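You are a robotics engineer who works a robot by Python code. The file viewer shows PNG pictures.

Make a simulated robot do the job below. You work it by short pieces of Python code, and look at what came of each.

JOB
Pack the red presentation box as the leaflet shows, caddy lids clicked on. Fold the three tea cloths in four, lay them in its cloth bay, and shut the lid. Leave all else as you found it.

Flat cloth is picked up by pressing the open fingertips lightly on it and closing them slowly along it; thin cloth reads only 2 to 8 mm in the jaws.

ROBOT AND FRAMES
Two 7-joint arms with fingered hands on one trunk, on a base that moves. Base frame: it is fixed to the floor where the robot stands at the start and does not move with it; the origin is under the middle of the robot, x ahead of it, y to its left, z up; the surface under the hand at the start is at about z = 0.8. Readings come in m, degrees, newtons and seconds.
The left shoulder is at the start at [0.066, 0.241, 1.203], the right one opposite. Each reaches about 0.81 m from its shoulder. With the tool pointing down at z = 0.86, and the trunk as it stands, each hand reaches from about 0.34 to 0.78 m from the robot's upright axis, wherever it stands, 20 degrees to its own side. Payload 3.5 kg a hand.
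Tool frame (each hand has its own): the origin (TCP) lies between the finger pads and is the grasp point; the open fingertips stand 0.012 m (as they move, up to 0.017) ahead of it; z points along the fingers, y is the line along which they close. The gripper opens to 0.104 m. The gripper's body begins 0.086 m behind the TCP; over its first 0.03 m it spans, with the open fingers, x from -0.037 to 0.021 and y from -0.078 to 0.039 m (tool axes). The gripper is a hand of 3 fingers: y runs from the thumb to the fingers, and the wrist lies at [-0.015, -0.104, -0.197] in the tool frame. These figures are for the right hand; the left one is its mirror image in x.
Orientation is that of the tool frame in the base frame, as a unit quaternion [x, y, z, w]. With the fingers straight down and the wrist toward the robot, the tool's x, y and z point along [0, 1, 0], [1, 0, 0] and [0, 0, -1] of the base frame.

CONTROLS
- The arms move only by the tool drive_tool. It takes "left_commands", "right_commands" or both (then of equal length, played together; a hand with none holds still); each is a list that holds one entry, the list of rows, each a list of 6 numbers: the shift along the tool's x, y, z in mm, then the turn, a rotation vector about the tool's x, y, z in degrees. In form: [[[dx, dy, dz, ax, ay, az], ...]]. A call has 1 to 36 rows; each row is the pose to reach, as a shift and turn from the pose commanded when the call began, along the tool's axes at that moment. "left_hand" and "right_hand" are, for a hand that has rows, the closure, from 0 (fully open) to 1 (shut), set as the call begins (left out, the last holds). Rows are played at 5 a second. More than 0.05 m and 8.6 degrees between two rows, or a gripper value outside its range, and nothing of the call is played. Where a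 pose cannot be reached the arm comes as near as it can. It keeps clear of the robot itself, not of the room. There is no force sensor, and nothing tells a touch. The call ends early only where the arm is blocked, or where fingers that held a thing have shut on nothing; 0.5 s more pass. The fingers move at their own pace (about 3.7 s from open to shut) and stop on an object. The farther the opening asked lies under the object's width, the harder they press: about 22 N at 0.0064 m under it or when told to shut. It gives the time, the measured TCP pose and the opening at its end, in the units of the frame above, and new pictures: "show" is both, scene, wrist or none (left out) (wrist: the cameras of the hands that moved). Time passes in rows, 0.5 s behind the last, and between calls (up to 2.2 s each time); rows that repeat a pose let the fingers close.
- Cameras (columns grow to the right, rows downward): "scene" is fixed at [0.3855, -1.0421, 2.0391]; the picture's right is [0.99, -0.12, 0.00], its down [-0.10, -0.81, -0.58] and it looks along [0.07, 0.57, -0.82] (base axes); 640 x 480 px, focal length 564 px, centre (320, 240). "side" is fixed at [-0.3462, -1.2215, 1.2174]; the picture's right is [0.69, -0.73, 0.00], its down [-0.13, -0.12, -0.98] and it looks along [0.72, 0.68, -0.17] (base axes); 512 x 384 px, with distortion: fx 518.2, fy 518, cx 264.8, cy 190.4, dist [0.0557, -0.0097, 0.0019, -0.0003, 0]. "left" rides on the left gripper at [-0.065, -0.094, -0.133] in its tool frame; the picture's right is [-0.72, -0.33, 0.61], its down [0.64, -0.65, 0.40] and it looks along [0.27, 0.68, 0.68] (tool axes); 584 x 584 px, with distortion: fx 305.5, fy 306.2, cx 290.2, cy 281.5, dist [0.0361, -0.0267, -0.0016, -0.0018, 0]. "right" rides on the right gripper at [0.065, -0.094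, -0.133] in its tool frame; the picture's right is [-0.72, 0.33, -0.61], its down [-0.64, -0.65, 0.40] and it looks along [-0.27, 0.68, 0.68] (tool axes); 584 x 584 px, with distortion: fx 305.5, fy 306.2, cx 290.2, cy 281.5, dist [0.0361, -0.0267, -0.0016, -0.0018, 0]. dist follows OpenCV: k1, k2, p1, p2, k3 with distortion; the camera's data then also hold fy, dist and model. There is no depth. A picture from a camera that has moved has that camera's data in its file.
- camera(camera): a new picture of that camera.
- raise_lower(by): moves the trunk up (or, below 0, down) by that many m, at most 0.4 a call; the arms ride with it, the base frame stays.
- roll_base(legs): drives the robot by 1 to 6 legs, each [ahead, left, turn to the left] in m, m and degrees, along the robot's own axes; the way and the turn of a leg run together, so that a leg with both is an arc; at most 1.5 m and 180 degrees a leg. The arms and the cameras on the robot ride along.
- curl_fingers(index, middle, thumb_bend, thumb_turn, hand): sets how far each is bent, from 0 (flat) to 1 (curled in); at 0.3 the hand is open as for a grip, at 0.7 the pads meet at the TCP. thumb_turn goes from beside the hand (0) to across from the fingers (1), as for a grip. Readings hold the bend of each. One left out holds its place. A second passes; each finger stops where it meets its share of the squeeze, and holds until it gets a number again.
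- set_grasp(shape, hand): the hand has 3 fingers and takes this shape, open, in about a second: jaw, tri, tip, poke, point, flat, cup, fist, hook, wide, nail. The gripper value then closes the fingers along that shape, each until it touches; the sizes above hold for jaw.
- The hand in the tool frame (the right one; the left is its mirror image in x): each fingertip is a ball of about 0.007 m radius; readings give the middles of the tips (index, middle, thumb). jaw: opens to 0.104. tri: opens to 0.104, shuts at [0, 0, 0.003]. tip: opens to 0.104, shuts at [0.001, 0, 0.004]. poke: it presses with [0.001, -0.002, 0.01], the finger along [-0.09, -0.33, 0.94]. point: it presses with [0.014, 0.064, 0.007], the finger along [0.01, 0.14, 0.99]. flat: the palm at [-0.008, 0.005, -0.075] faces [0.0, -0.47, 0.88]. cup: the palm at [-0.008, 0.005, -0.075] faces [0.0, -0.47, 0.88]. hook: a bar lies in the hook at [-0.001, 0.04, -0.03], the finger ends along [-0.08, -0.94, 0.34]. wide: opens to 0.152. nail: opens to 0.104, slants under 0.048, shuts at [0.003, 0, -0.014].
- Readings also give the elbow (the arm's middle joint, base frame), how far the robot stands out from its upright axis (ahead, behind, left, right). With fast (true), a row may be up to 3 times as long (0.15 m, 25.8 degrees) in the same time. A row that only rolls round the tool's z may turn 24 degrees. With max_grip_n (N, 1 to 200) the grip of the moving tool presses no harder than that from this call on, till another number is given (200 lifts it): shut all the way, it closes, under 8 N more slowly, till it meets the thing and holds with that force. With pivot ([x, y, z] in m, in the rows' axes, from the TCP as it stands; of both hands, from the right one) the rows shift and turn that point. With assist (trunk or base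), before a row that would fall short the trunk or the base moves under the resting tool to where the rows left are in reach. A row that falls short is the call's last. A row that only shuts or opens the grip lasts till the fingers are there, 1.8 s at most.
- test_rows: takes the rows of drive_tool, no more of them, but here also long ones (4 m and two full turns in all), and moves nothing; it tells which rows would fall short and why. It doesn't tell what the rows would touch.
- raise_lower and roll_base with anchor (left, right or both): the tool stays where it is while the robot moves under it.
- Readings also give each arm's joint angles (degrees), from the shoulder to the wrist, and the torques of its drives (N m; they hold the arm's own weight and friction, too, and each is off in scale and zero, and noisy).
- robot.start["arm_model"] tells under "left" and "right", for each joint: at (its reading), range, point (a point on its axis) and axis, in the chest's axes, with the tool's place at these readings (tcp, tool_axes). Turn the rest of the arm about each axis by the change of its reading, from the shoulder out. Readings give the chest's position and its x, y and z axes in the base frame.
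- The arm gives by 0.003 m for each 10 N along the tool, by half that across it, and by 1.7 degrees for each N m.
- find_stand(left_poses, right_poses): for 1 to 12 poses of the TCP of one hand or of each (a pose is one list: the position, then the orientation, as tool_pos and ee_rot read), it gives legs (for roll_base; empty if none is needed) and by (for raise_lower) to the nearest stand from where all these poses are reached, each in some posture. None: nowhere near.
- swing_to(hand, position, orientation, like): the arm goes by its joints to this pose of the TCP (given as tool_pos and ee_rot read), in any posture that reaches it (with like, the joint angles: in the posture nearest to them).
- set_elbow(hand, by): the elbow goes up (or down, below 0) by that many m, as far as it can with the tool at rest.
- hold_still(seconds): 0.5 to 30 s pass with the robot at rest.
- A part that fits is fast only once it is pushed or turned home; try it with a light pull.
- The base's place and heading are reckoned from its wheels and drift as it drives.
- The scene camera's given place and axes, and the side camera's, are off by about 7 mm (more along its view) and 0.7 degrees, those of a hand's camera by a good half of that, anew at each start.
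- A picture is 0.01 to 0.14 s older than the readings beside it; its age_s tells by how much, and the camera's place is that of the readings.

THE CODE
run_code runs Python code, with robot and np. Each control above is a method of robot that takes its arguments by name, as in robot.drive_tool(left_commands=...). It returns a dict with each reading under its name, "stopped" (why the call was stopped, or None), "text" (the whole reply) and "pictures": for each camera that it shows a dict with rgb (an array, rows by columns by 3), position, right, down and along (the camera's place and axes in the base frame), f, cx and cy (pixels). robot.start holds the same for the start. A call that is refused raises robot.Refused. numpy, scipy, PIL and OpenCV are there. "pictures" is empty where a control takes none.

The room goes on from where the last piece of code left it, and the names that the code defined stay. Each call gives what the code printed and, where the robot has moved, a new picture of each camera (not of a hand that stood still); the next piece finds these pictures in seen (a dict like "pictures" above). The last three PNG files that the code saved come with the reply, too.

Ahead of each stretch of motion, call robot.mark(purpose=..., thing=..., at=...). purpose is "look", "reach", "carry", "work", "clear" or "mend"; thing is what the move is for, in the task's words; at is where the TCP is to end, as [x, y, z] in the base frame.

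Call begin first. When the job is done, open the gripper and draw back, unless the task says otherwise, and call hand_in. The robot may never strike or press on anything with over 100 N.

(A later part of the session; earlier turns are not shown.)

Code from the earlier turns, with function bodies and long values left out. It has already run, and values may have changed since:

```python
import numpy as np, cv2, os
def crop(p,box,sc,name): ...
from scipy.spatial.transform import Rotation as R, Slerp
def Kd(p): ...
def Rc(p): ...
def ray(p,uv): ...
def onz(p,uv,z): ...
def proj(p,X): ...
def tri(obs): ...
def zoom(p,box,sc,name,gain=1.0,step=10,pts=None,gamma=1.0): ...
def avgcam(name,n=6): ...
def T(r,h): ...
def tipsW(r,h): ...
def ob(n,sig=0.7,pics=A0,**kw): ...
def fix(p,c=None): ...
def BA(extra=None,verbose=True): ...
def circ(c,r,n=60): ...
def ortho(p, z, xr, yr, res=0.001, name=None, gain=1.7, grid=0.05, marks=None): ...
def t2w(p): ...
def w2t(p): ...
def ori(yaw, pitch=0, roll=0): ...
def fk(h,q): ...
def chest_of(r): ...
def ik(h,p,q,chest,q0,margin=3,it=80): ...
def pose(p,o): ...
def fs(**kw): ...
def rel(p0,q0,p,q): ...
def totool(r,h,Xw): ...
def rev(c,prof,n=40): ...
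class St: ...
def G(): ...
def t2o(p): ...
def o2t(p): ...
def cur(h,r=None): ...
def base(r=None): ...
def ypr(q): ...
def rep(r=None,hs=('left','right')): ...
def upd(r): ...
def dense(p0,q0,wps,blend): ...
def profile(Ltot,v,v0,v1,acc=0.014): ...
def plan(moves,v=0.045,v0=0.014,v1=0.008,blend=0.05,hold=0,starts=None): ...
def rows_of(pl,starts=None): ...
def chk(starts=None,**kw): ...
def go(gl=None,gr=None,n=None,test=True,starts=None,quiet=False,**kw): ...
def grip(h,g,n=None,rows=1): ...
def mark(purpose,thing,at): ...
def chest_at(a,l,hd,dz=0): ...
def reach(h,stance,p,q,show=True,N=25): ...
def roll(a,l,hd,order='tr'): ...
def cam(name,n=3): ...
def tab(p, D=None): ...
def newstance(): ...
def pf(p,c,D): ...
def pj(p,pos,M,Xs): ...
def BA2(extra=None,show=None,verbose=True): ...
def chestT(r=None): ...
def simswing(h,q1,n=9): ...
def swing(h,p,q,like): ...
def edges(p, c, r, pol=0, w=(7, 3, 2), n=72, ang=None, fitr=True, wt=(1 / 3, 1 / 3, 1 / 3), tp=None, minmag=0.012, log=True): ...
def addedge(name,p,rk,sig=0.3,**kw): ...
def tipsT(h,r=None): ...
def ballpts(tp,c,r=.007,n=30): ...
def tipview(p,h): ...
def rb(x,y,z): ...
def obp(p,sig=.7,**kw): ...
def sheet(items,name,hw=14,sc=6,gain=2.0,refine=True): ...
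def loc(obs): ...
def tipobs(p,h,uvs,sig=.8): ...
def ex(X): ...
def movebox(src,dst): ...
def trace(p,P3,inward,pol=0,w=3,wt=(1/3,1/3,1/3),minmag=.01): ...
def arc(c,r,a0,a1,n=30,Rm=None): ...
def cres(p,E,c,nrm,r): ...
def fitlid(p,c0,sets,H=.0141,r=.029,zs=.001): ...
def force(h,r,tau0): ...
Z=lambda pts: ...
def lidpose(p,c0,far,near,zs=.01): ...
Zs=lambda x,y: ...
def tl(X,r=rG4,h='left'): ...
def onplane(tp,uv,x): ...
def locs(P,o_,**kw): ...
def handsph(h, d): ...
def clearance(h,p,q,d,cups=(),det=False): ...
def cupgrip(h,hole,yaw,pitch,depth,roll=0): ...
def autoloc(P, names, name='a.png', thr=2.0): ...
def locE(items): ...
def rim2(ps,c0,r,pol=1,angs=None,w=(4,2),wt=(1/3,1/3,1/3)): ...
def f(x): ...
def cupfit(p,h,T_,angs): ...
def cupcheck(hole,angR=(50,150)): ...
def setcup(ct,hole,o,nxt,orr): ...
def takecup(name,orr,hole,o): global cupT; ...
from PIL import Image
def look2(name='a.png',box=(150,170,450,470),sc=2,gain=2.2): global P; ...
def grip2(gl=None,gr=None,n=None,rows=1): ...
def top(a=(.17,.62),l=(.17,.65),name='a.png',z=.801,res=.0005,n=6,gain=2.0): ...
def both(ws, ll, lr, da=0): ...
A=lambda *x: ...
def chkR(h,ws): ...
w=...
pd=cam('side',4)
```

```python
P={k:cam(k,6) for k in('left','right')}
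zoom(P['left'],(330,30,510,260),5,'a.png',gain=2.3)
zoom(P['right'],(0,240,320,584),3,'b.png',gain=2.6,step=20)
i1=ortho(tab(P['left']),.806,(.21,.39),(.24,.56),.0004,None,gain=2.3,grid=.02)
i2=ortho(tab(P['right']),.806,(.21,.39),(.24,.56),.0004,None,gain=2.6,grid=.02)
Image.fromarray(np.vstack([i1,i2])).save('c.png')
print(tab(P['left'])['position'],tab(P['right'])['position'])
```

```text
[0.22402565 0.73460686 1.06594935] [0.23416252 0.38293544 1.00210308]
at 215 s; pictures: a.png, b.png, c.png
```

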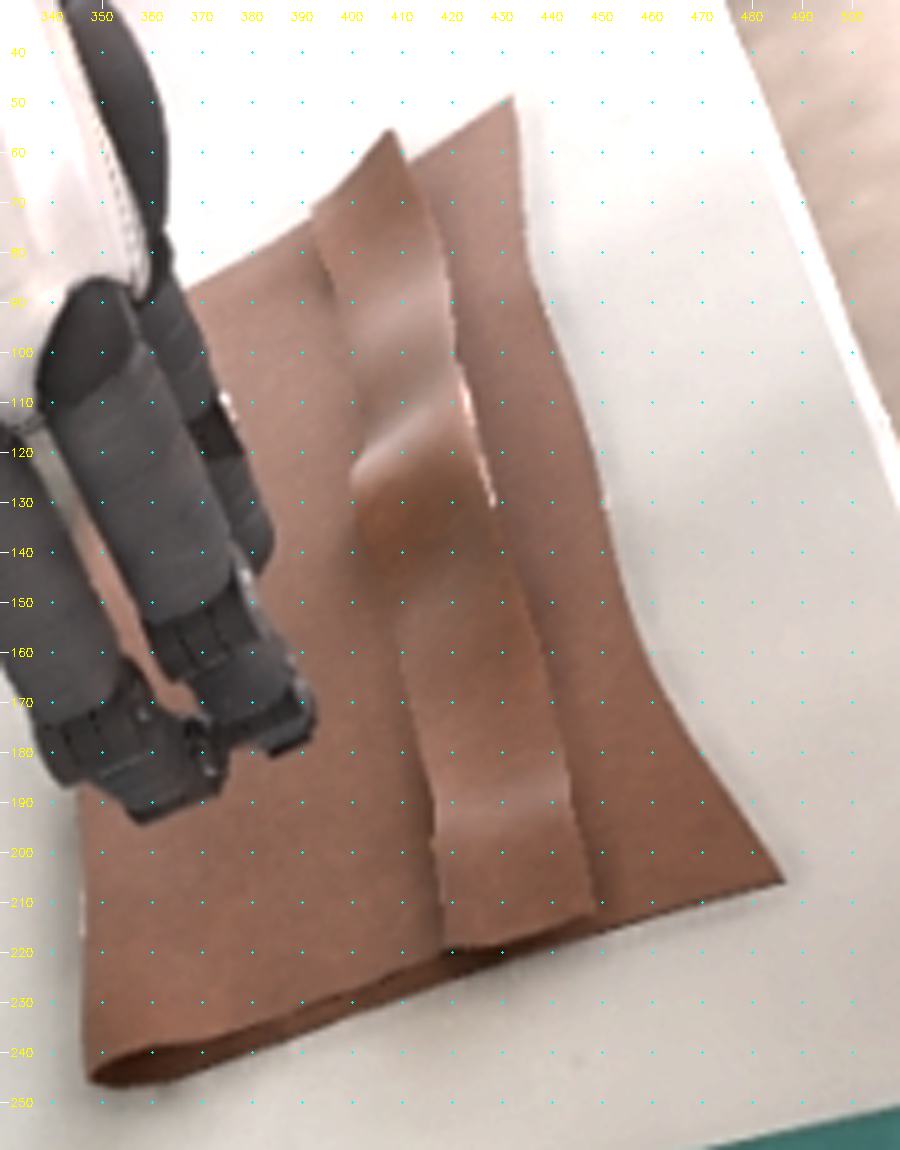

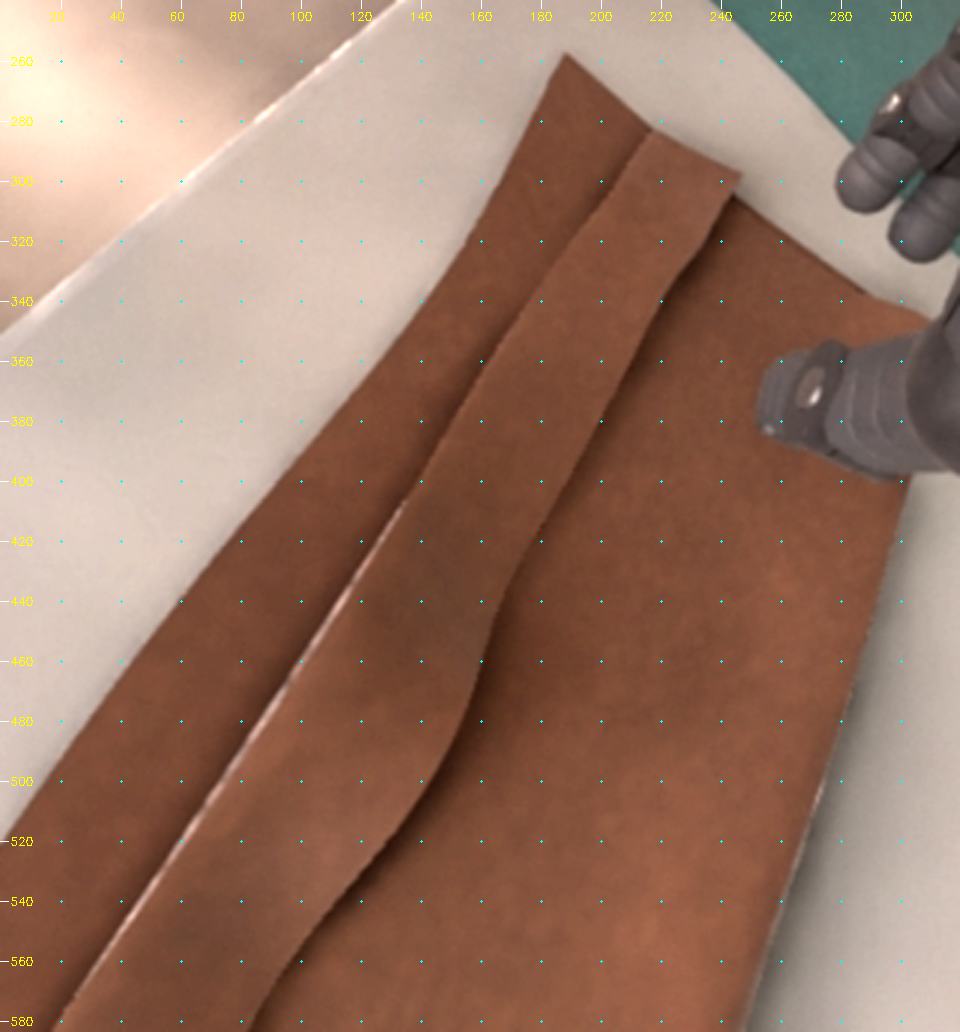

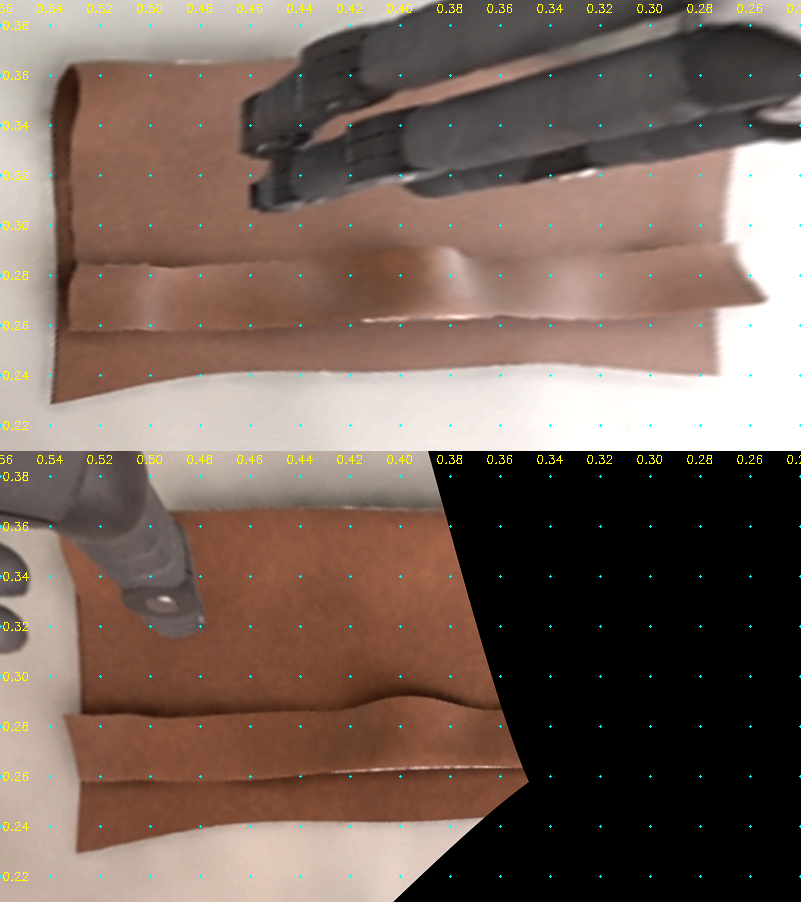

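```python
pl=A(.3385,.509,.8115); pr=A(.3425,.291,.8115)
mark('mend','brown tea cloth',(pl+pr)/2)
w=dict(left=[(A(.335,.60,.915),ori(-30)),(A(.3385,.512,.87),ori(0)),(pl+[0,0,.016],ori(0))],
       right=[(A(.325,.37,.885),ori(40)),(A(.3425,.293,.865),ori(0)),(pr+[0,0,.016],ori(0))])
pp=plan(w,v=.042,v1=.01,blend=.03); print(np.round(pp['left'][0][:,1]-pp['right'][0][:,1],3))
r=go(**w,v=.042,v1=.01,blend=.03)
def look2(name='a.png',box=(150,170,450,470),sc=2,gain=2.2,z=None):
    global P
    P={k:cam(k,2) for k in('left','right')}
    x0,y0,x1,y1=box
    pts=lambda h:None if z is None else [proj(tab(P[h]),t*[1,1,0]+[0,0,z]) for t in tipsT(h)]
    i1=zoom(P['left'],box,sc,None,gain=gain,step=0,pts=pts('left')); i2=zoom(P['right'],(584-x1,y0,584-x0,y1),sc,None,gain=gain,step=0,pts=pts('right'))
    Image.fromarray(np.hstack([i1,i2])).save(name)
look2(z=.804)
tau0={h:np.array(r[h+'_joint torques']) for h in('left','right')}
```

```text
[0.196 0.198 0.201 0.205 0.208 0.212 0.215 0.216 0.216 0.215 0.214 0.213
 0.214 0.218 0.218 0.218]
t 218.4 stopped None base [-0.179  0.406  0.296] chest z 1.207
  left [0.3396 0.5085 0.8282] [ 0.1 -0.3 -0. ] gap 0.0321 q [48.3, 25.1, -61.2, 100.8, 15.9, -80.7, 60.3] elb [0.08 0.75 1.  ]
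  right [0.3433 0.2911 0.8283] [ 0.3  0.2 -0.1] gap 0.0323 q [74.5, 33.3, -95.4, 102.3, 29.0, -69.3, 84.0] elb [0.13 0.03 1.1 ]
at 218 s; pictures: scene, right, left, side, a.png
```

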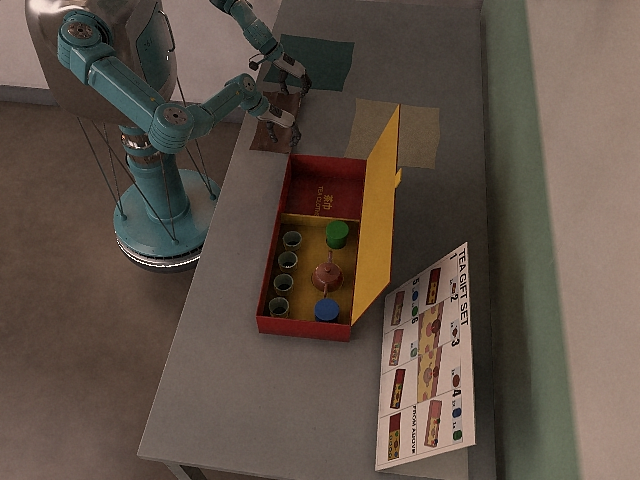

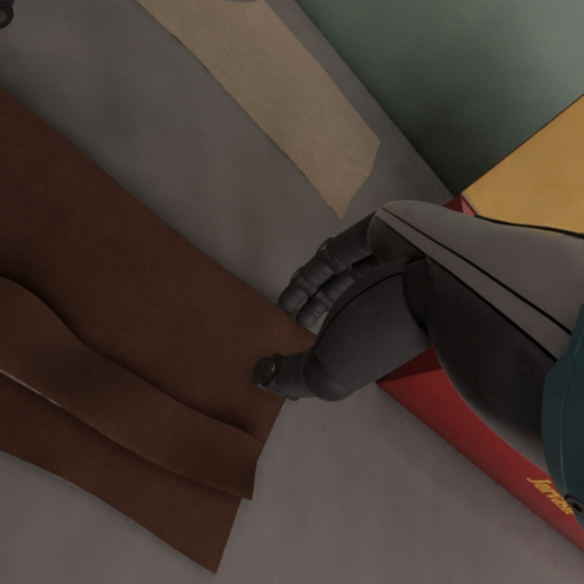

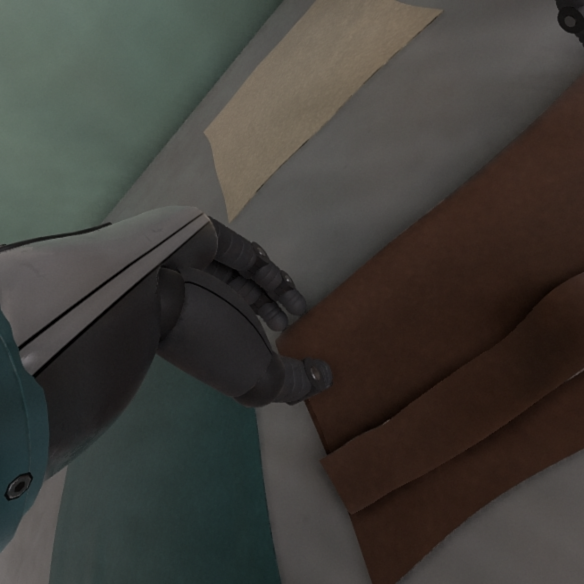

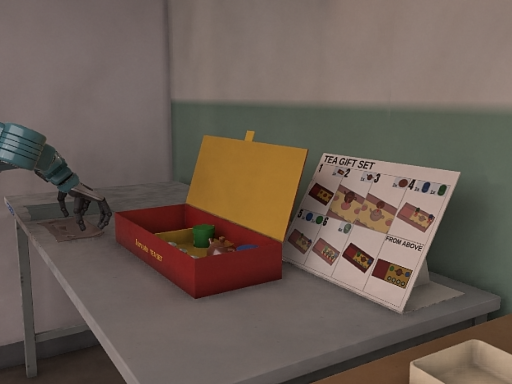

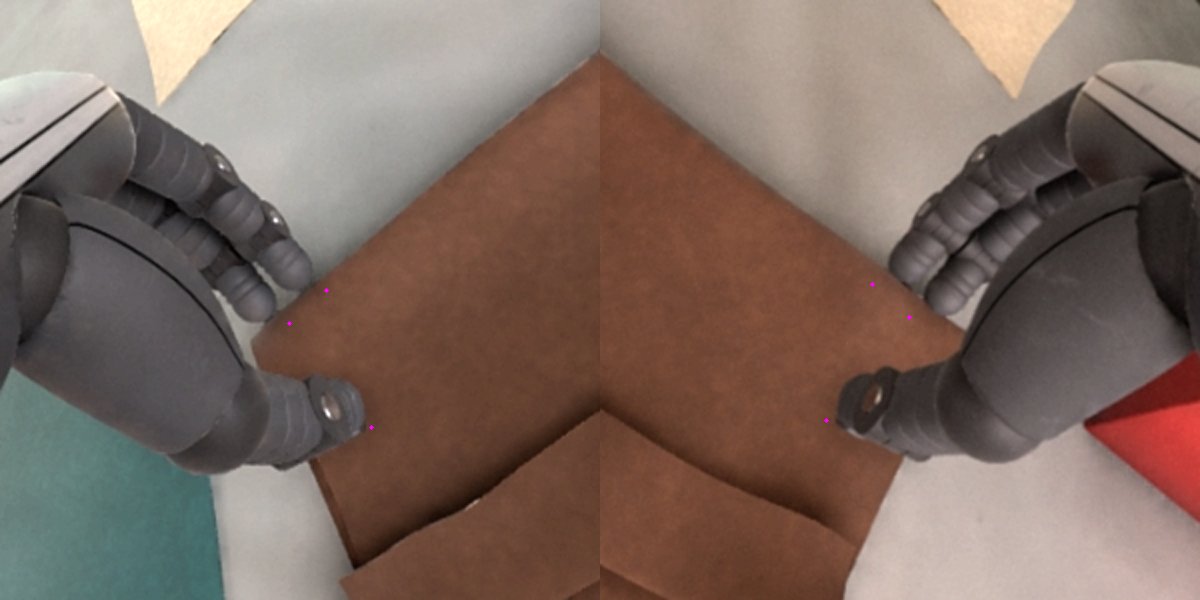

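```python
pl=A(.3395,.509,.8115); pr=A(.3445,.290,.8115)
r=go(left=[(pl,ori(0))],right=[(pr,ori(0))],v0=.008,v1=.004)
for h in('left','right'): print(h,np.round(tipsT(h),4).tolist(),force(h,r,tau0[h]).round(1))
S={'left':(pl.copy(),ori(0)),'right':(pr.copy(),ori(0))}
r=grip2(1,1,7)
look2(box=(100,150,584,584),sc=1.4)
pd=cam('side',4); zoom(pd,(0,150,200,270),6,'b.png',gain=1.8); ps=top(name='c.png')
```

```text
t 219.5 stopped None base [-0.179  0.406  0.296] chest z 1.2071
  left [0.3389 0.5086 0.8129] [ 0.1  0.2 -0.1] gap 0.0321 q [46.8, 24.9, -61.8, 99.2, 14.0, -78.1, 60.8] elb [0.07 0.75 0.99]
  right [0.3444 0.29   0.8134] [-0.2  0.2  0. ] gap 0.0332 q [72.7, 32.6, -95.6, 100.0, 27.4, -68.0, 84.5] elb [0.13 0.03 1.09]
left [[0.3629, 0.5022, 0.809], [0.3618, 0.5201, 0.8093], [0.3144, 0.5083, 0.8095]] [-0.6  0.6  3.8]
right [[0.3683, 0.2963, 0.8095], [0.3676, 0.2786, 0.809], [0.3196, 0.29, 0.8097]] [-0.5 -0.1  2.8]
t 222.2 stopped None base [-0.179  0.406  0.296] chest z 1.2071
  left [0.3396 0.5081 0.8143] [ 0.1  0.4 -0.2] gap 0.0 q [46.9, 24.8, -61.8, 99.3, 13.9, -78.2, 60.8] elb [0.07 0.75 0.99]
  right [0.3452 0.2901 0.8141] [-0.2  0.3  0. ] gap 0.0 q [72.8, 32.6, -95.5, 99.9, 27.3, -67.9, 84.5] elb [0.13 0.03 1.09]
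  tips [[-0.005, 0.0033, 0.0041], [0.0109, 0.0057, 0.0048], [0.0007, -0.0114, 0.0043]] [0.69, 0.7, 0.7, 1.0]
  tips [[0.0065, 0.0029, 0.0031], [-0.0114, 0.003, 0.0053], [0.0026, -0.0119, 0.0032]] [0.71, 0.71, 0.69, 1.0]
at 222 s; pictures: scene, right, left, side, a.png, b.png, c.png
```

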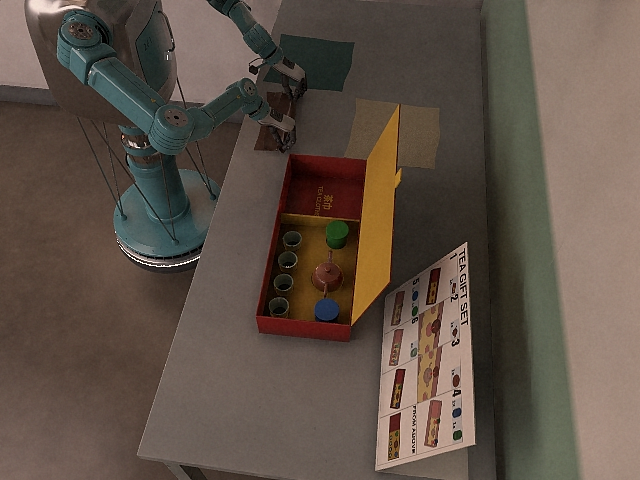

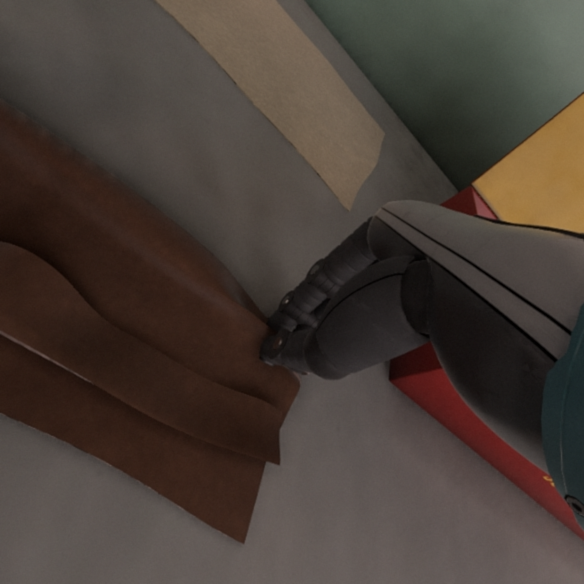

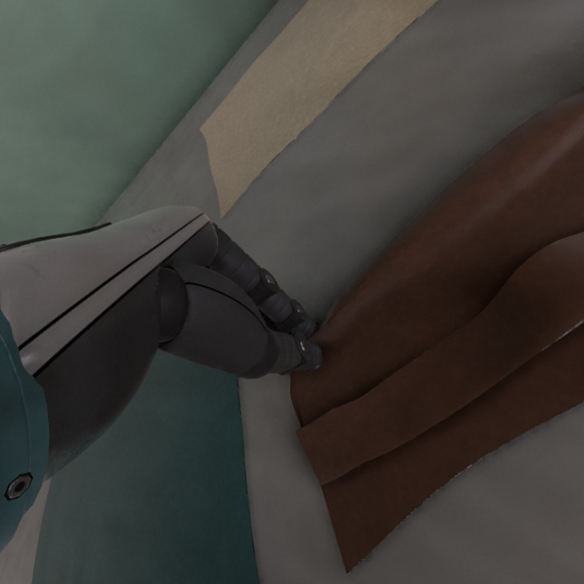

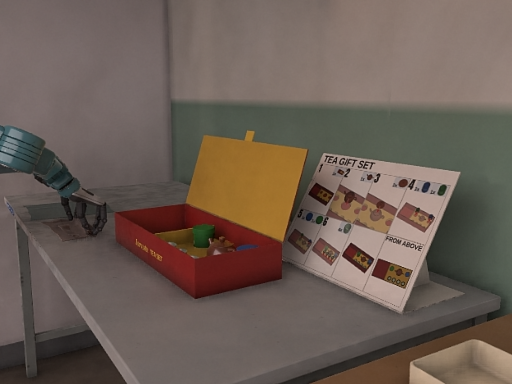

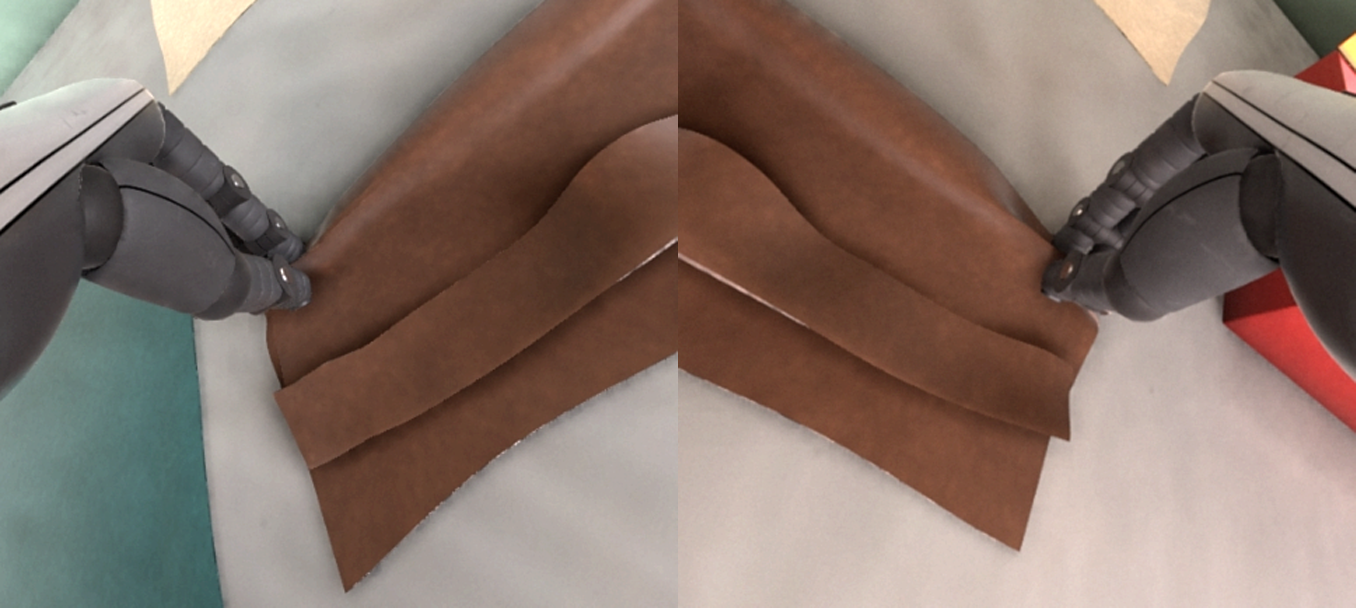

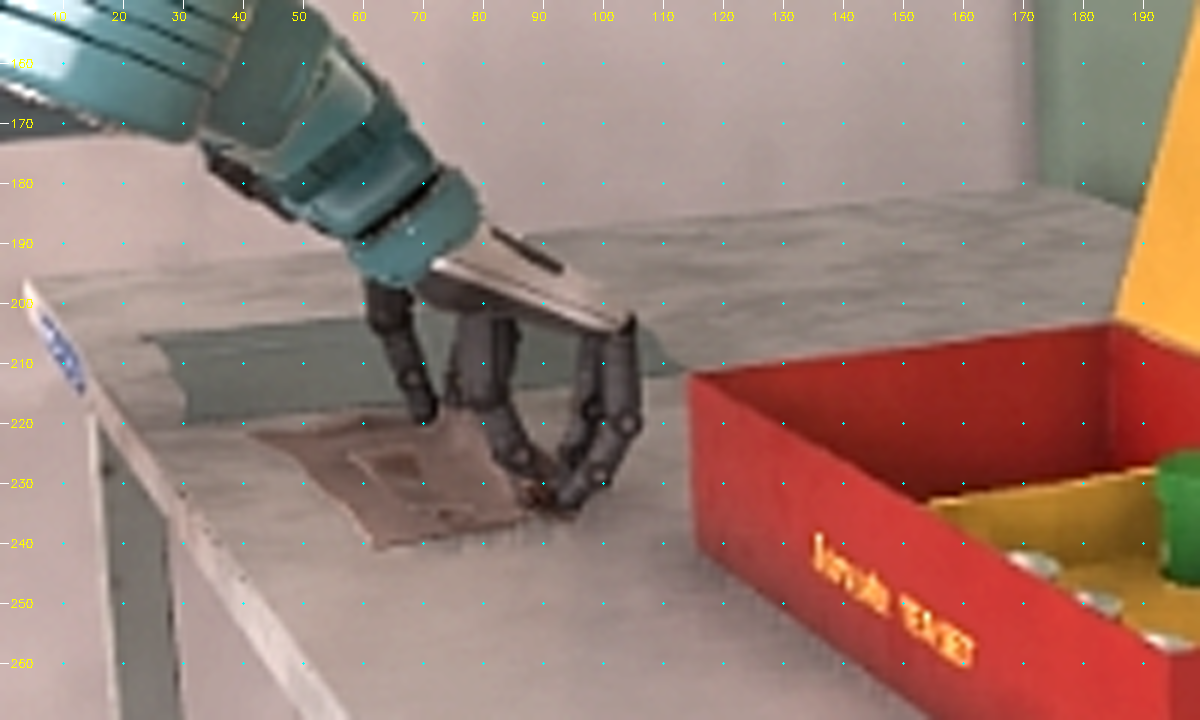

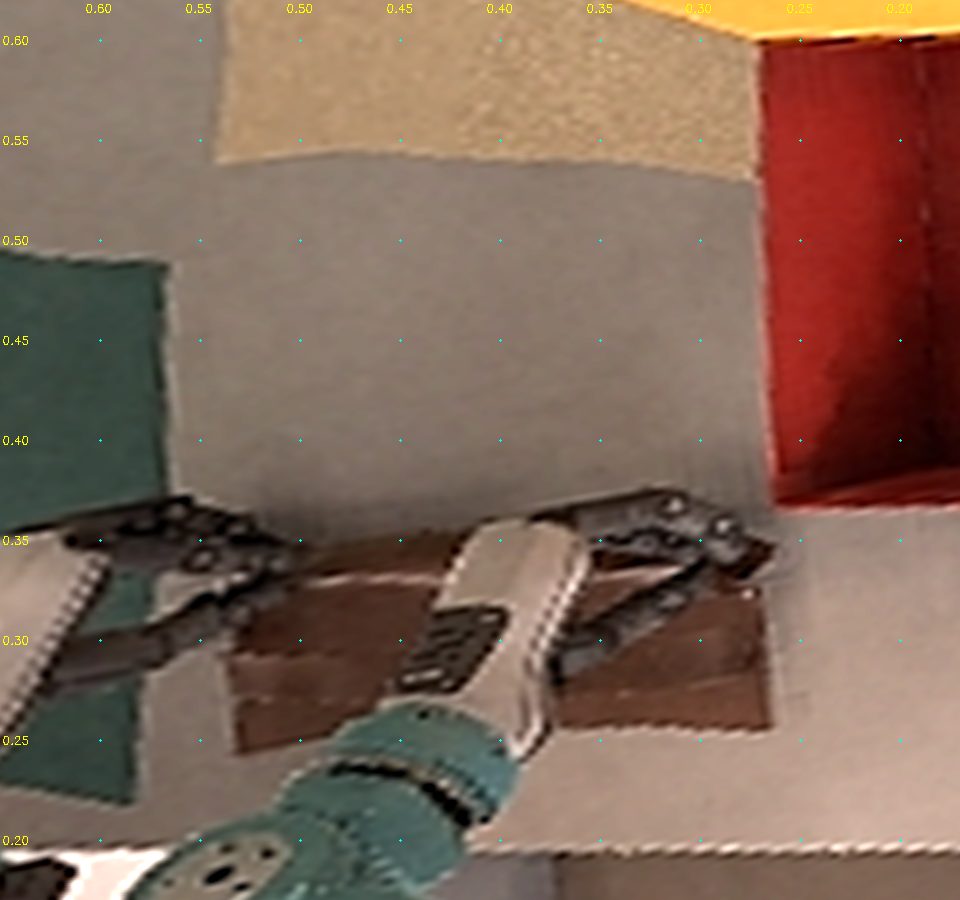

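```python
mark('mend','brown tea cloth',(.32,.40,.935))
r=go(**both([(.338,.845,0),(.32,.90,0),(.315,.935,0)],.509,.290,.005),starts=S,v=.025,v0=.008,v1=.012,blend=.03)
look2(box=(0,100,584,584),sc=1.2)
pd=cam('side',4); zoom(pd,(0,130,200,270),6,'b.png',gain=1.8); ps=cam('scene',4); zoom(ps,(220,50,340,170),8,'c.png',gain=2.0);
```

```text
t 224.0 stopped None base [-0.179  0.406  0.296] chest z 1.207
  left [0.3116 0.5091 0.935 ] [ 0.1  0.3 -0.1] gap 0.0 q [54.8, 26.3, -55.6, 116.8, 23.6, -99.4, 60.6] elb [0.1  0.76 1.03]
  right [0.3174 0.2896 0.9349] [-0.3  0.2 -0.1] gap 0.0 q [83.8, 37.8, -89.0, 117.5, 40.4, -83.1, 83.2] elb [0.14 0.01 1.14]
at 225 s; pictures: scene, right, left, side, a.png, b.png, c.png
```

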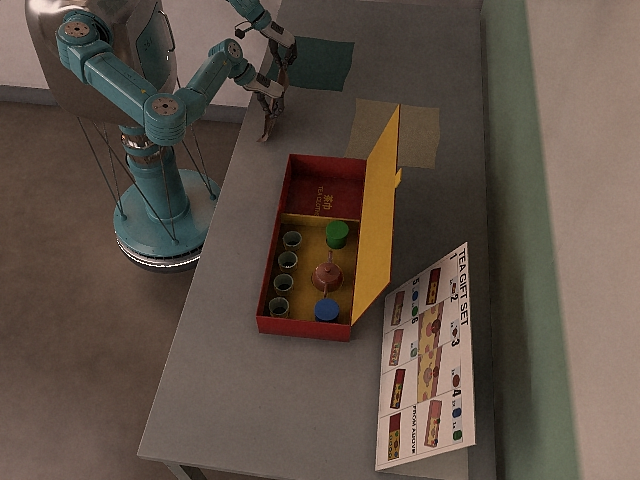

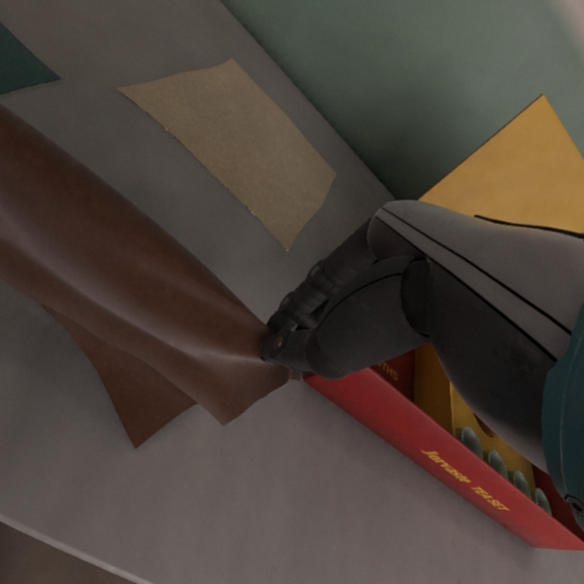

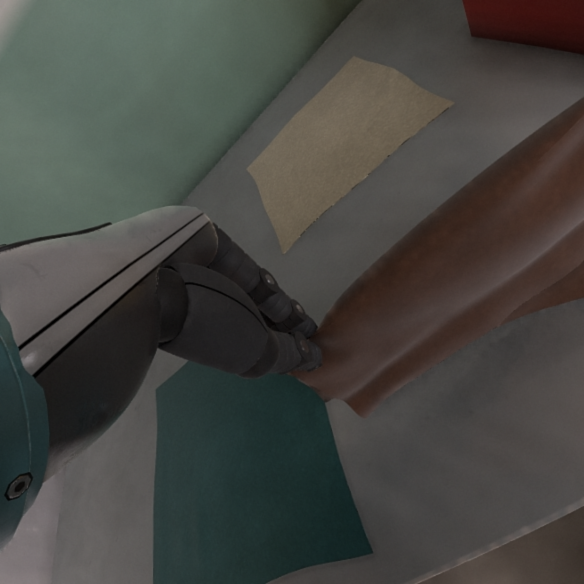

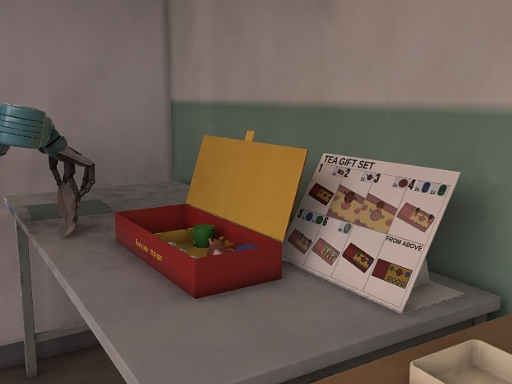

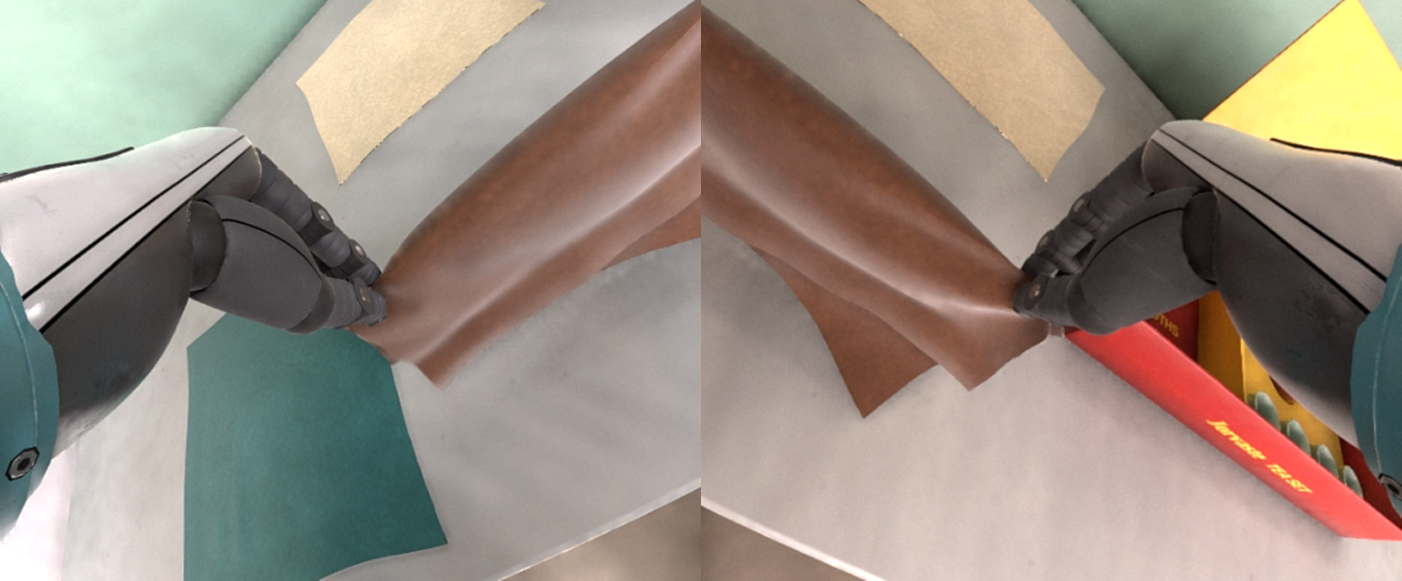

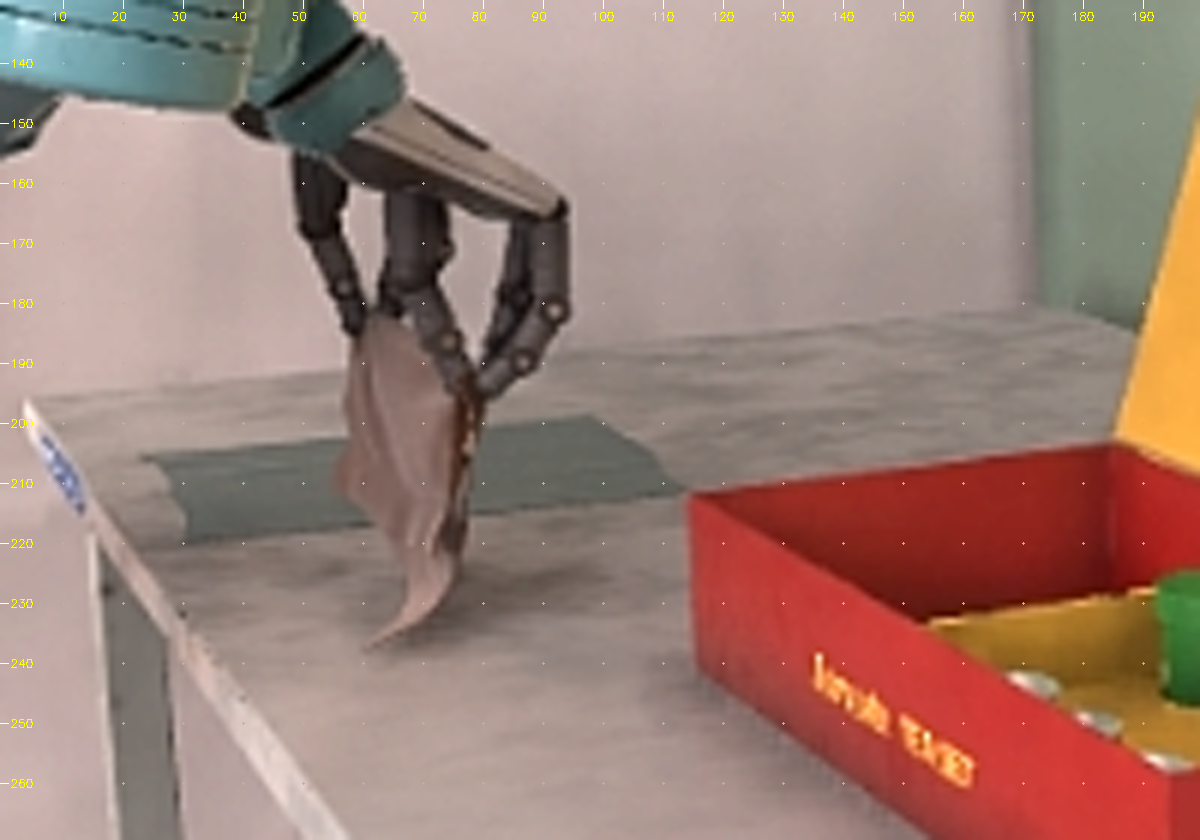

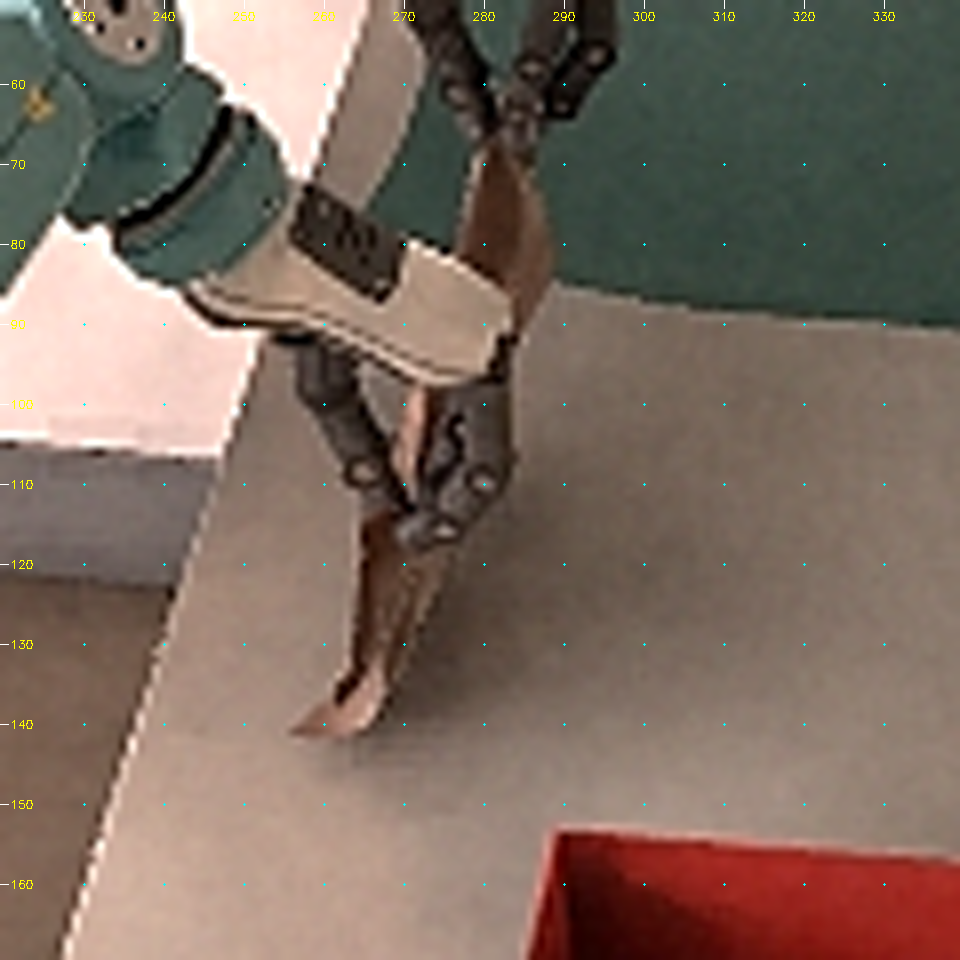

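```python
P={k:cam(k,4) for k in('left','right','side','scene')}
T={k:tab(P[k]) for k in P}
print('RB',tri([(T['right'],(135,448)),(T['scene'],(256,141)),(T['side'],(60.5,238))]))
print('RT',tri([(T['right'],(223,426)),(T['side'],(71.5,222))]))
print('LT',tri([(T['left'],(361,417)),(T['side'],(54.5,210))]))
zoom(P['side'],(40,170,100,250),12,'a.png',gain=2.2,step=5)
zoom(P['left'],(250,250,584,450),3,'b.png',gain=2.6,step=20)
zoom(P['right'],(0,250,334,470),3,'c.png',gain=2.4,step=20);
```

```text
RB (array([0.25597215, 0.30041752, 0.80096306]), [array([ 0.6, -1. ]), array([0.1, 0.1]), array([-0.3, -0.1])])
RT (array([0.28327207, 0.26716648, 0.85227159]), [array([-0.,  0.]), array([ 0., -0.])])
LT (array([0.28626443, 0.53203363, 0.8380512 ]), [array([0.9, 1.8]), array([ 0.4, -0.1])])
at 225 s; pictures: a.png, b.png, c.png
```

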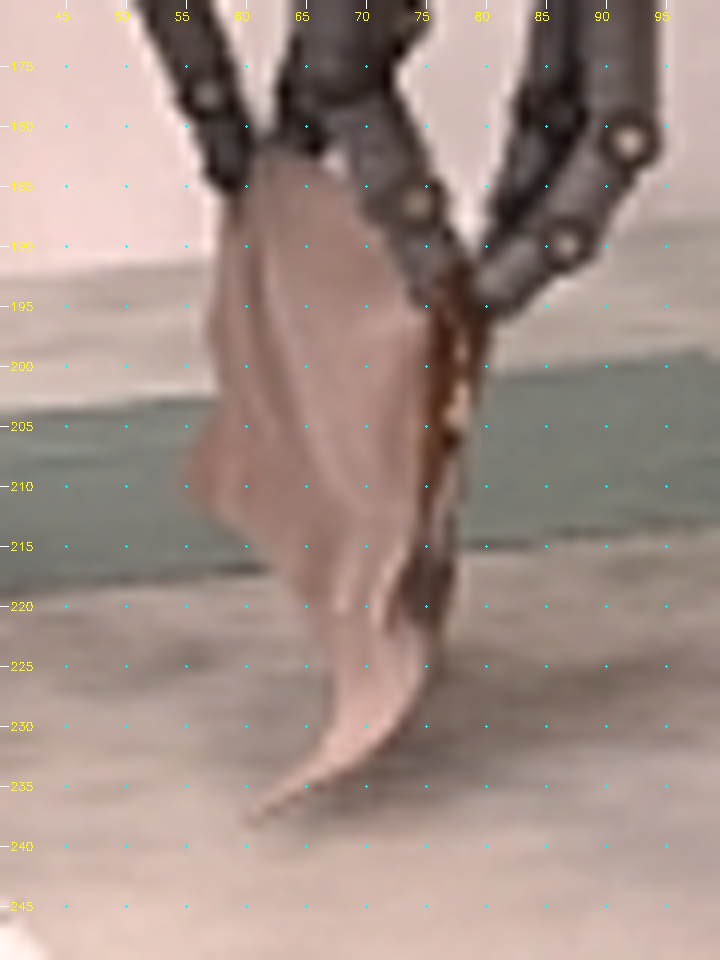

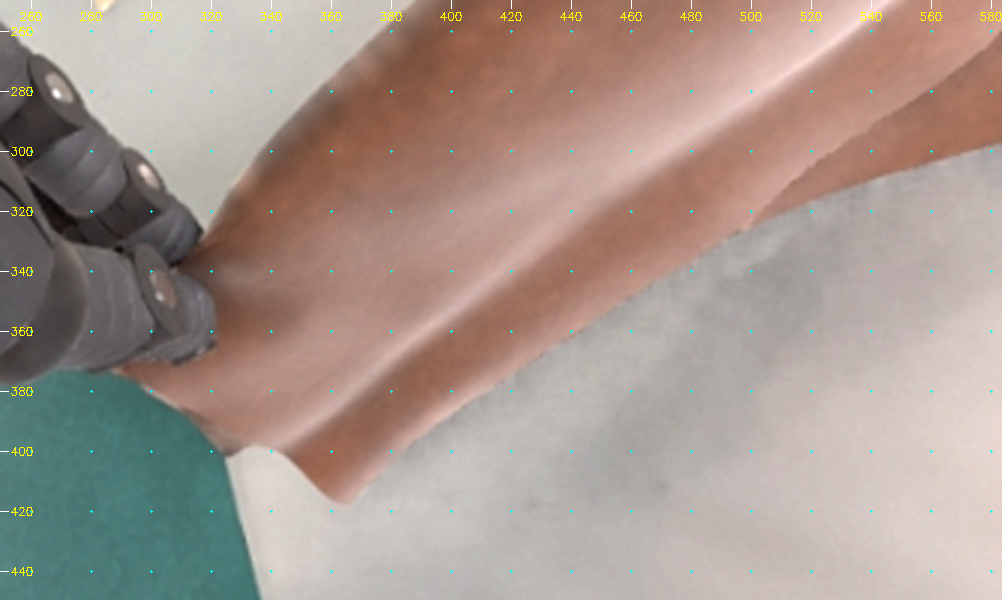

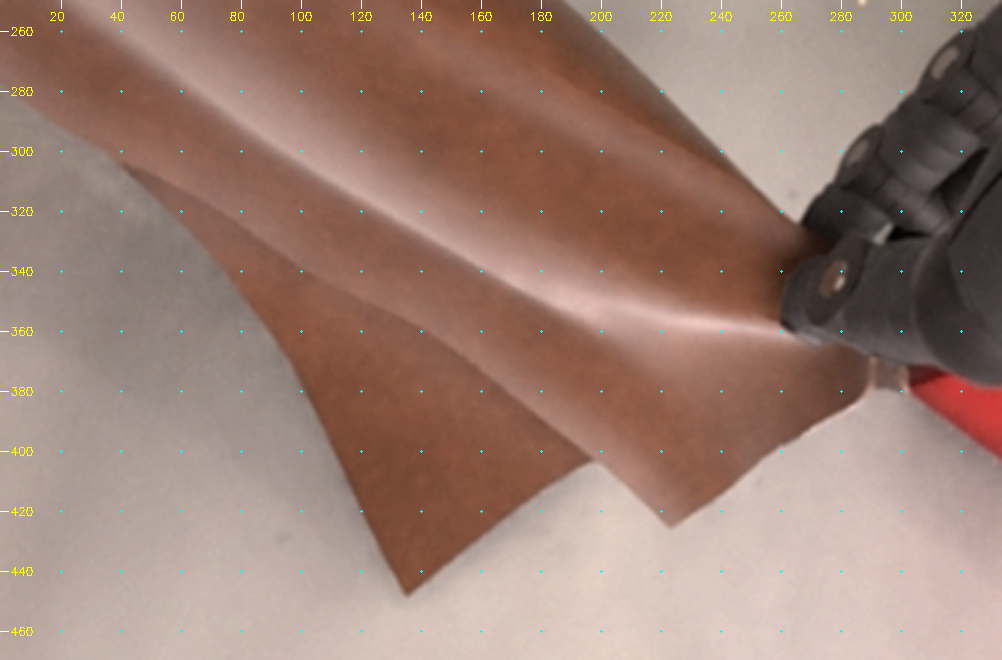

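```python
mark('mend','brown tea cloth',(.355,.40,.82))
w=dict(left=[(A(.292,.509,.905),ori(0)),(A(.305,.509,.878),ori(0))],right=[(A(.291,.290,.90),ori(0)),(A(.300,.290,.873),ori(0))])
r=go(**w,v=.016,v0=.008,v1=.008,blend=.02)
look2(box=(0,100,584,584),sc=1.2)
pd=cam('side',4); zoom(pd,(20,170,130,260),9,'b.png',gain=1.8); ps=cam('scene',4); zoom(ps,(220,60,340,170),8,'c.png',gain=2.0);
```

```text
Traceback (most recent call last):
  File "code107", line 3, in <module>
    r=go(**w,v=.016,v0=.008,v1=.008,blend=.02)
  File "code12", line 59, in go
    k=rows_of(plan(moves,starts=starts,**kw),starts)
              ~~~~^^^^^^^^^^^^^^^^^^^^^^^^^^
  File "code12", line 43, in plan
    Dn={h:dense(*(starts[h] if starts and h in starts else cur(h)),w,blend) for h,w in moves.items()}
                                                           ~~~^^^
  File "code12", line 9, in cur
    p,q=T(r or st.r,h); return o2t(p),G()[0].inv()*q
        ~^^^^^^^^^^^^^
TypeError: 'dict' object is not callable
at 225 s; pictures: none, as the robot has not moved
```

```python
def T(r,h): return np.array(r[h+'_tool_pos'],float),R.from_quat(r[h+'_ee_rot'])
import types,dis
def gl_(c):
    s={i.argval for i in dis.get_instructions(c) if i.opname=='LOAD_GLOBAL'}
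    for k in c.co_consts:
        if isinstance(k,types.CodeType): s|=gl_(k)
    return s
use={}
for n,f in list(globals().items()):
    if isinstance(f,types.FunctionType) and f.__globals__ is globals():
        for g in gl_(f.__code__): use.setdefault(g,[]).append(n)
for g in('A','S','P','T','top','both','pl','pr','pd','ps','pp','w','i1','i2','im','r','h','f','k','o_'): print(g,use.get(g))
rep()
```

```text
A None
S None
P ['look2']
T ['tipsW', 'totool', 'cur']
top None
both None
pl None
pr None
pd None
ps None
pp None
w None
i1 None
i2 None
im None
r None
h None
f None
k None
o_ None
t 224.0 stopped None base [-0.179  0.406  0.296] chest z 1.207
  left [0.3116 0.5091 0.935 ] [ 0.1  0.3 -0.1] gap 0.0 q [54.8, 26.3, -55.6, 116.8, 23.6, -99.4, 60.6] elb [0.1  0.76 1.03]
  right [0.3174 0.2896 0.9349] [-0.3  0.2 -0.1] gap 0.0 q [83.8, 37.8, -89.0, 117.5, 40.4, -83.1, 83.2] elb [0.14 0.01 1.14]
at 225 s; pictures: none, as the robot has not moved
```

```python
w=dict(left=[(A(.292,.509,.905),ori(0)),(A(.305,.509,.878),ori(0))],right=[(A(.291,.290,.90),ori(0)),(A(.300,.290,.873),ori(0))])
r=go(**w,v=.016,v0=.008,v1=.008,blend=.02)
look2(box=(0,100,584,584),sc=1.2)
pd=cam('side',4); zoom(pd,(20,170,130,260),9,'b.png',gain=1.8); ps=cam('scene',4); zoom(ps,(220,60,340,170),8,'c.png',gain=2.0);
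```

```text
t 226.6 stopped None base [-0.179  0.406  0.296] chest z 1.2072
  left [0.3047 0.5092 0.8777] [ 0.1 -0.3 -0. ] gap 0.0 q [48.7, 27.4, -58.9, 114.0, 18.0, -92.1, 61.8] elb [0.08 0.77 1.  ]
  right [0.2998 0.2906 0.8732] [ 0.3 -0.2 -0.1] gap 0.0 q [77.3, 37.5, -93.9, 116.6, 31.6, -79.2, 87.0] elb [0.13 0.01 1.12]
at 227 s; pictures: scene, right, left, side, a.png, b.png, c.png
```

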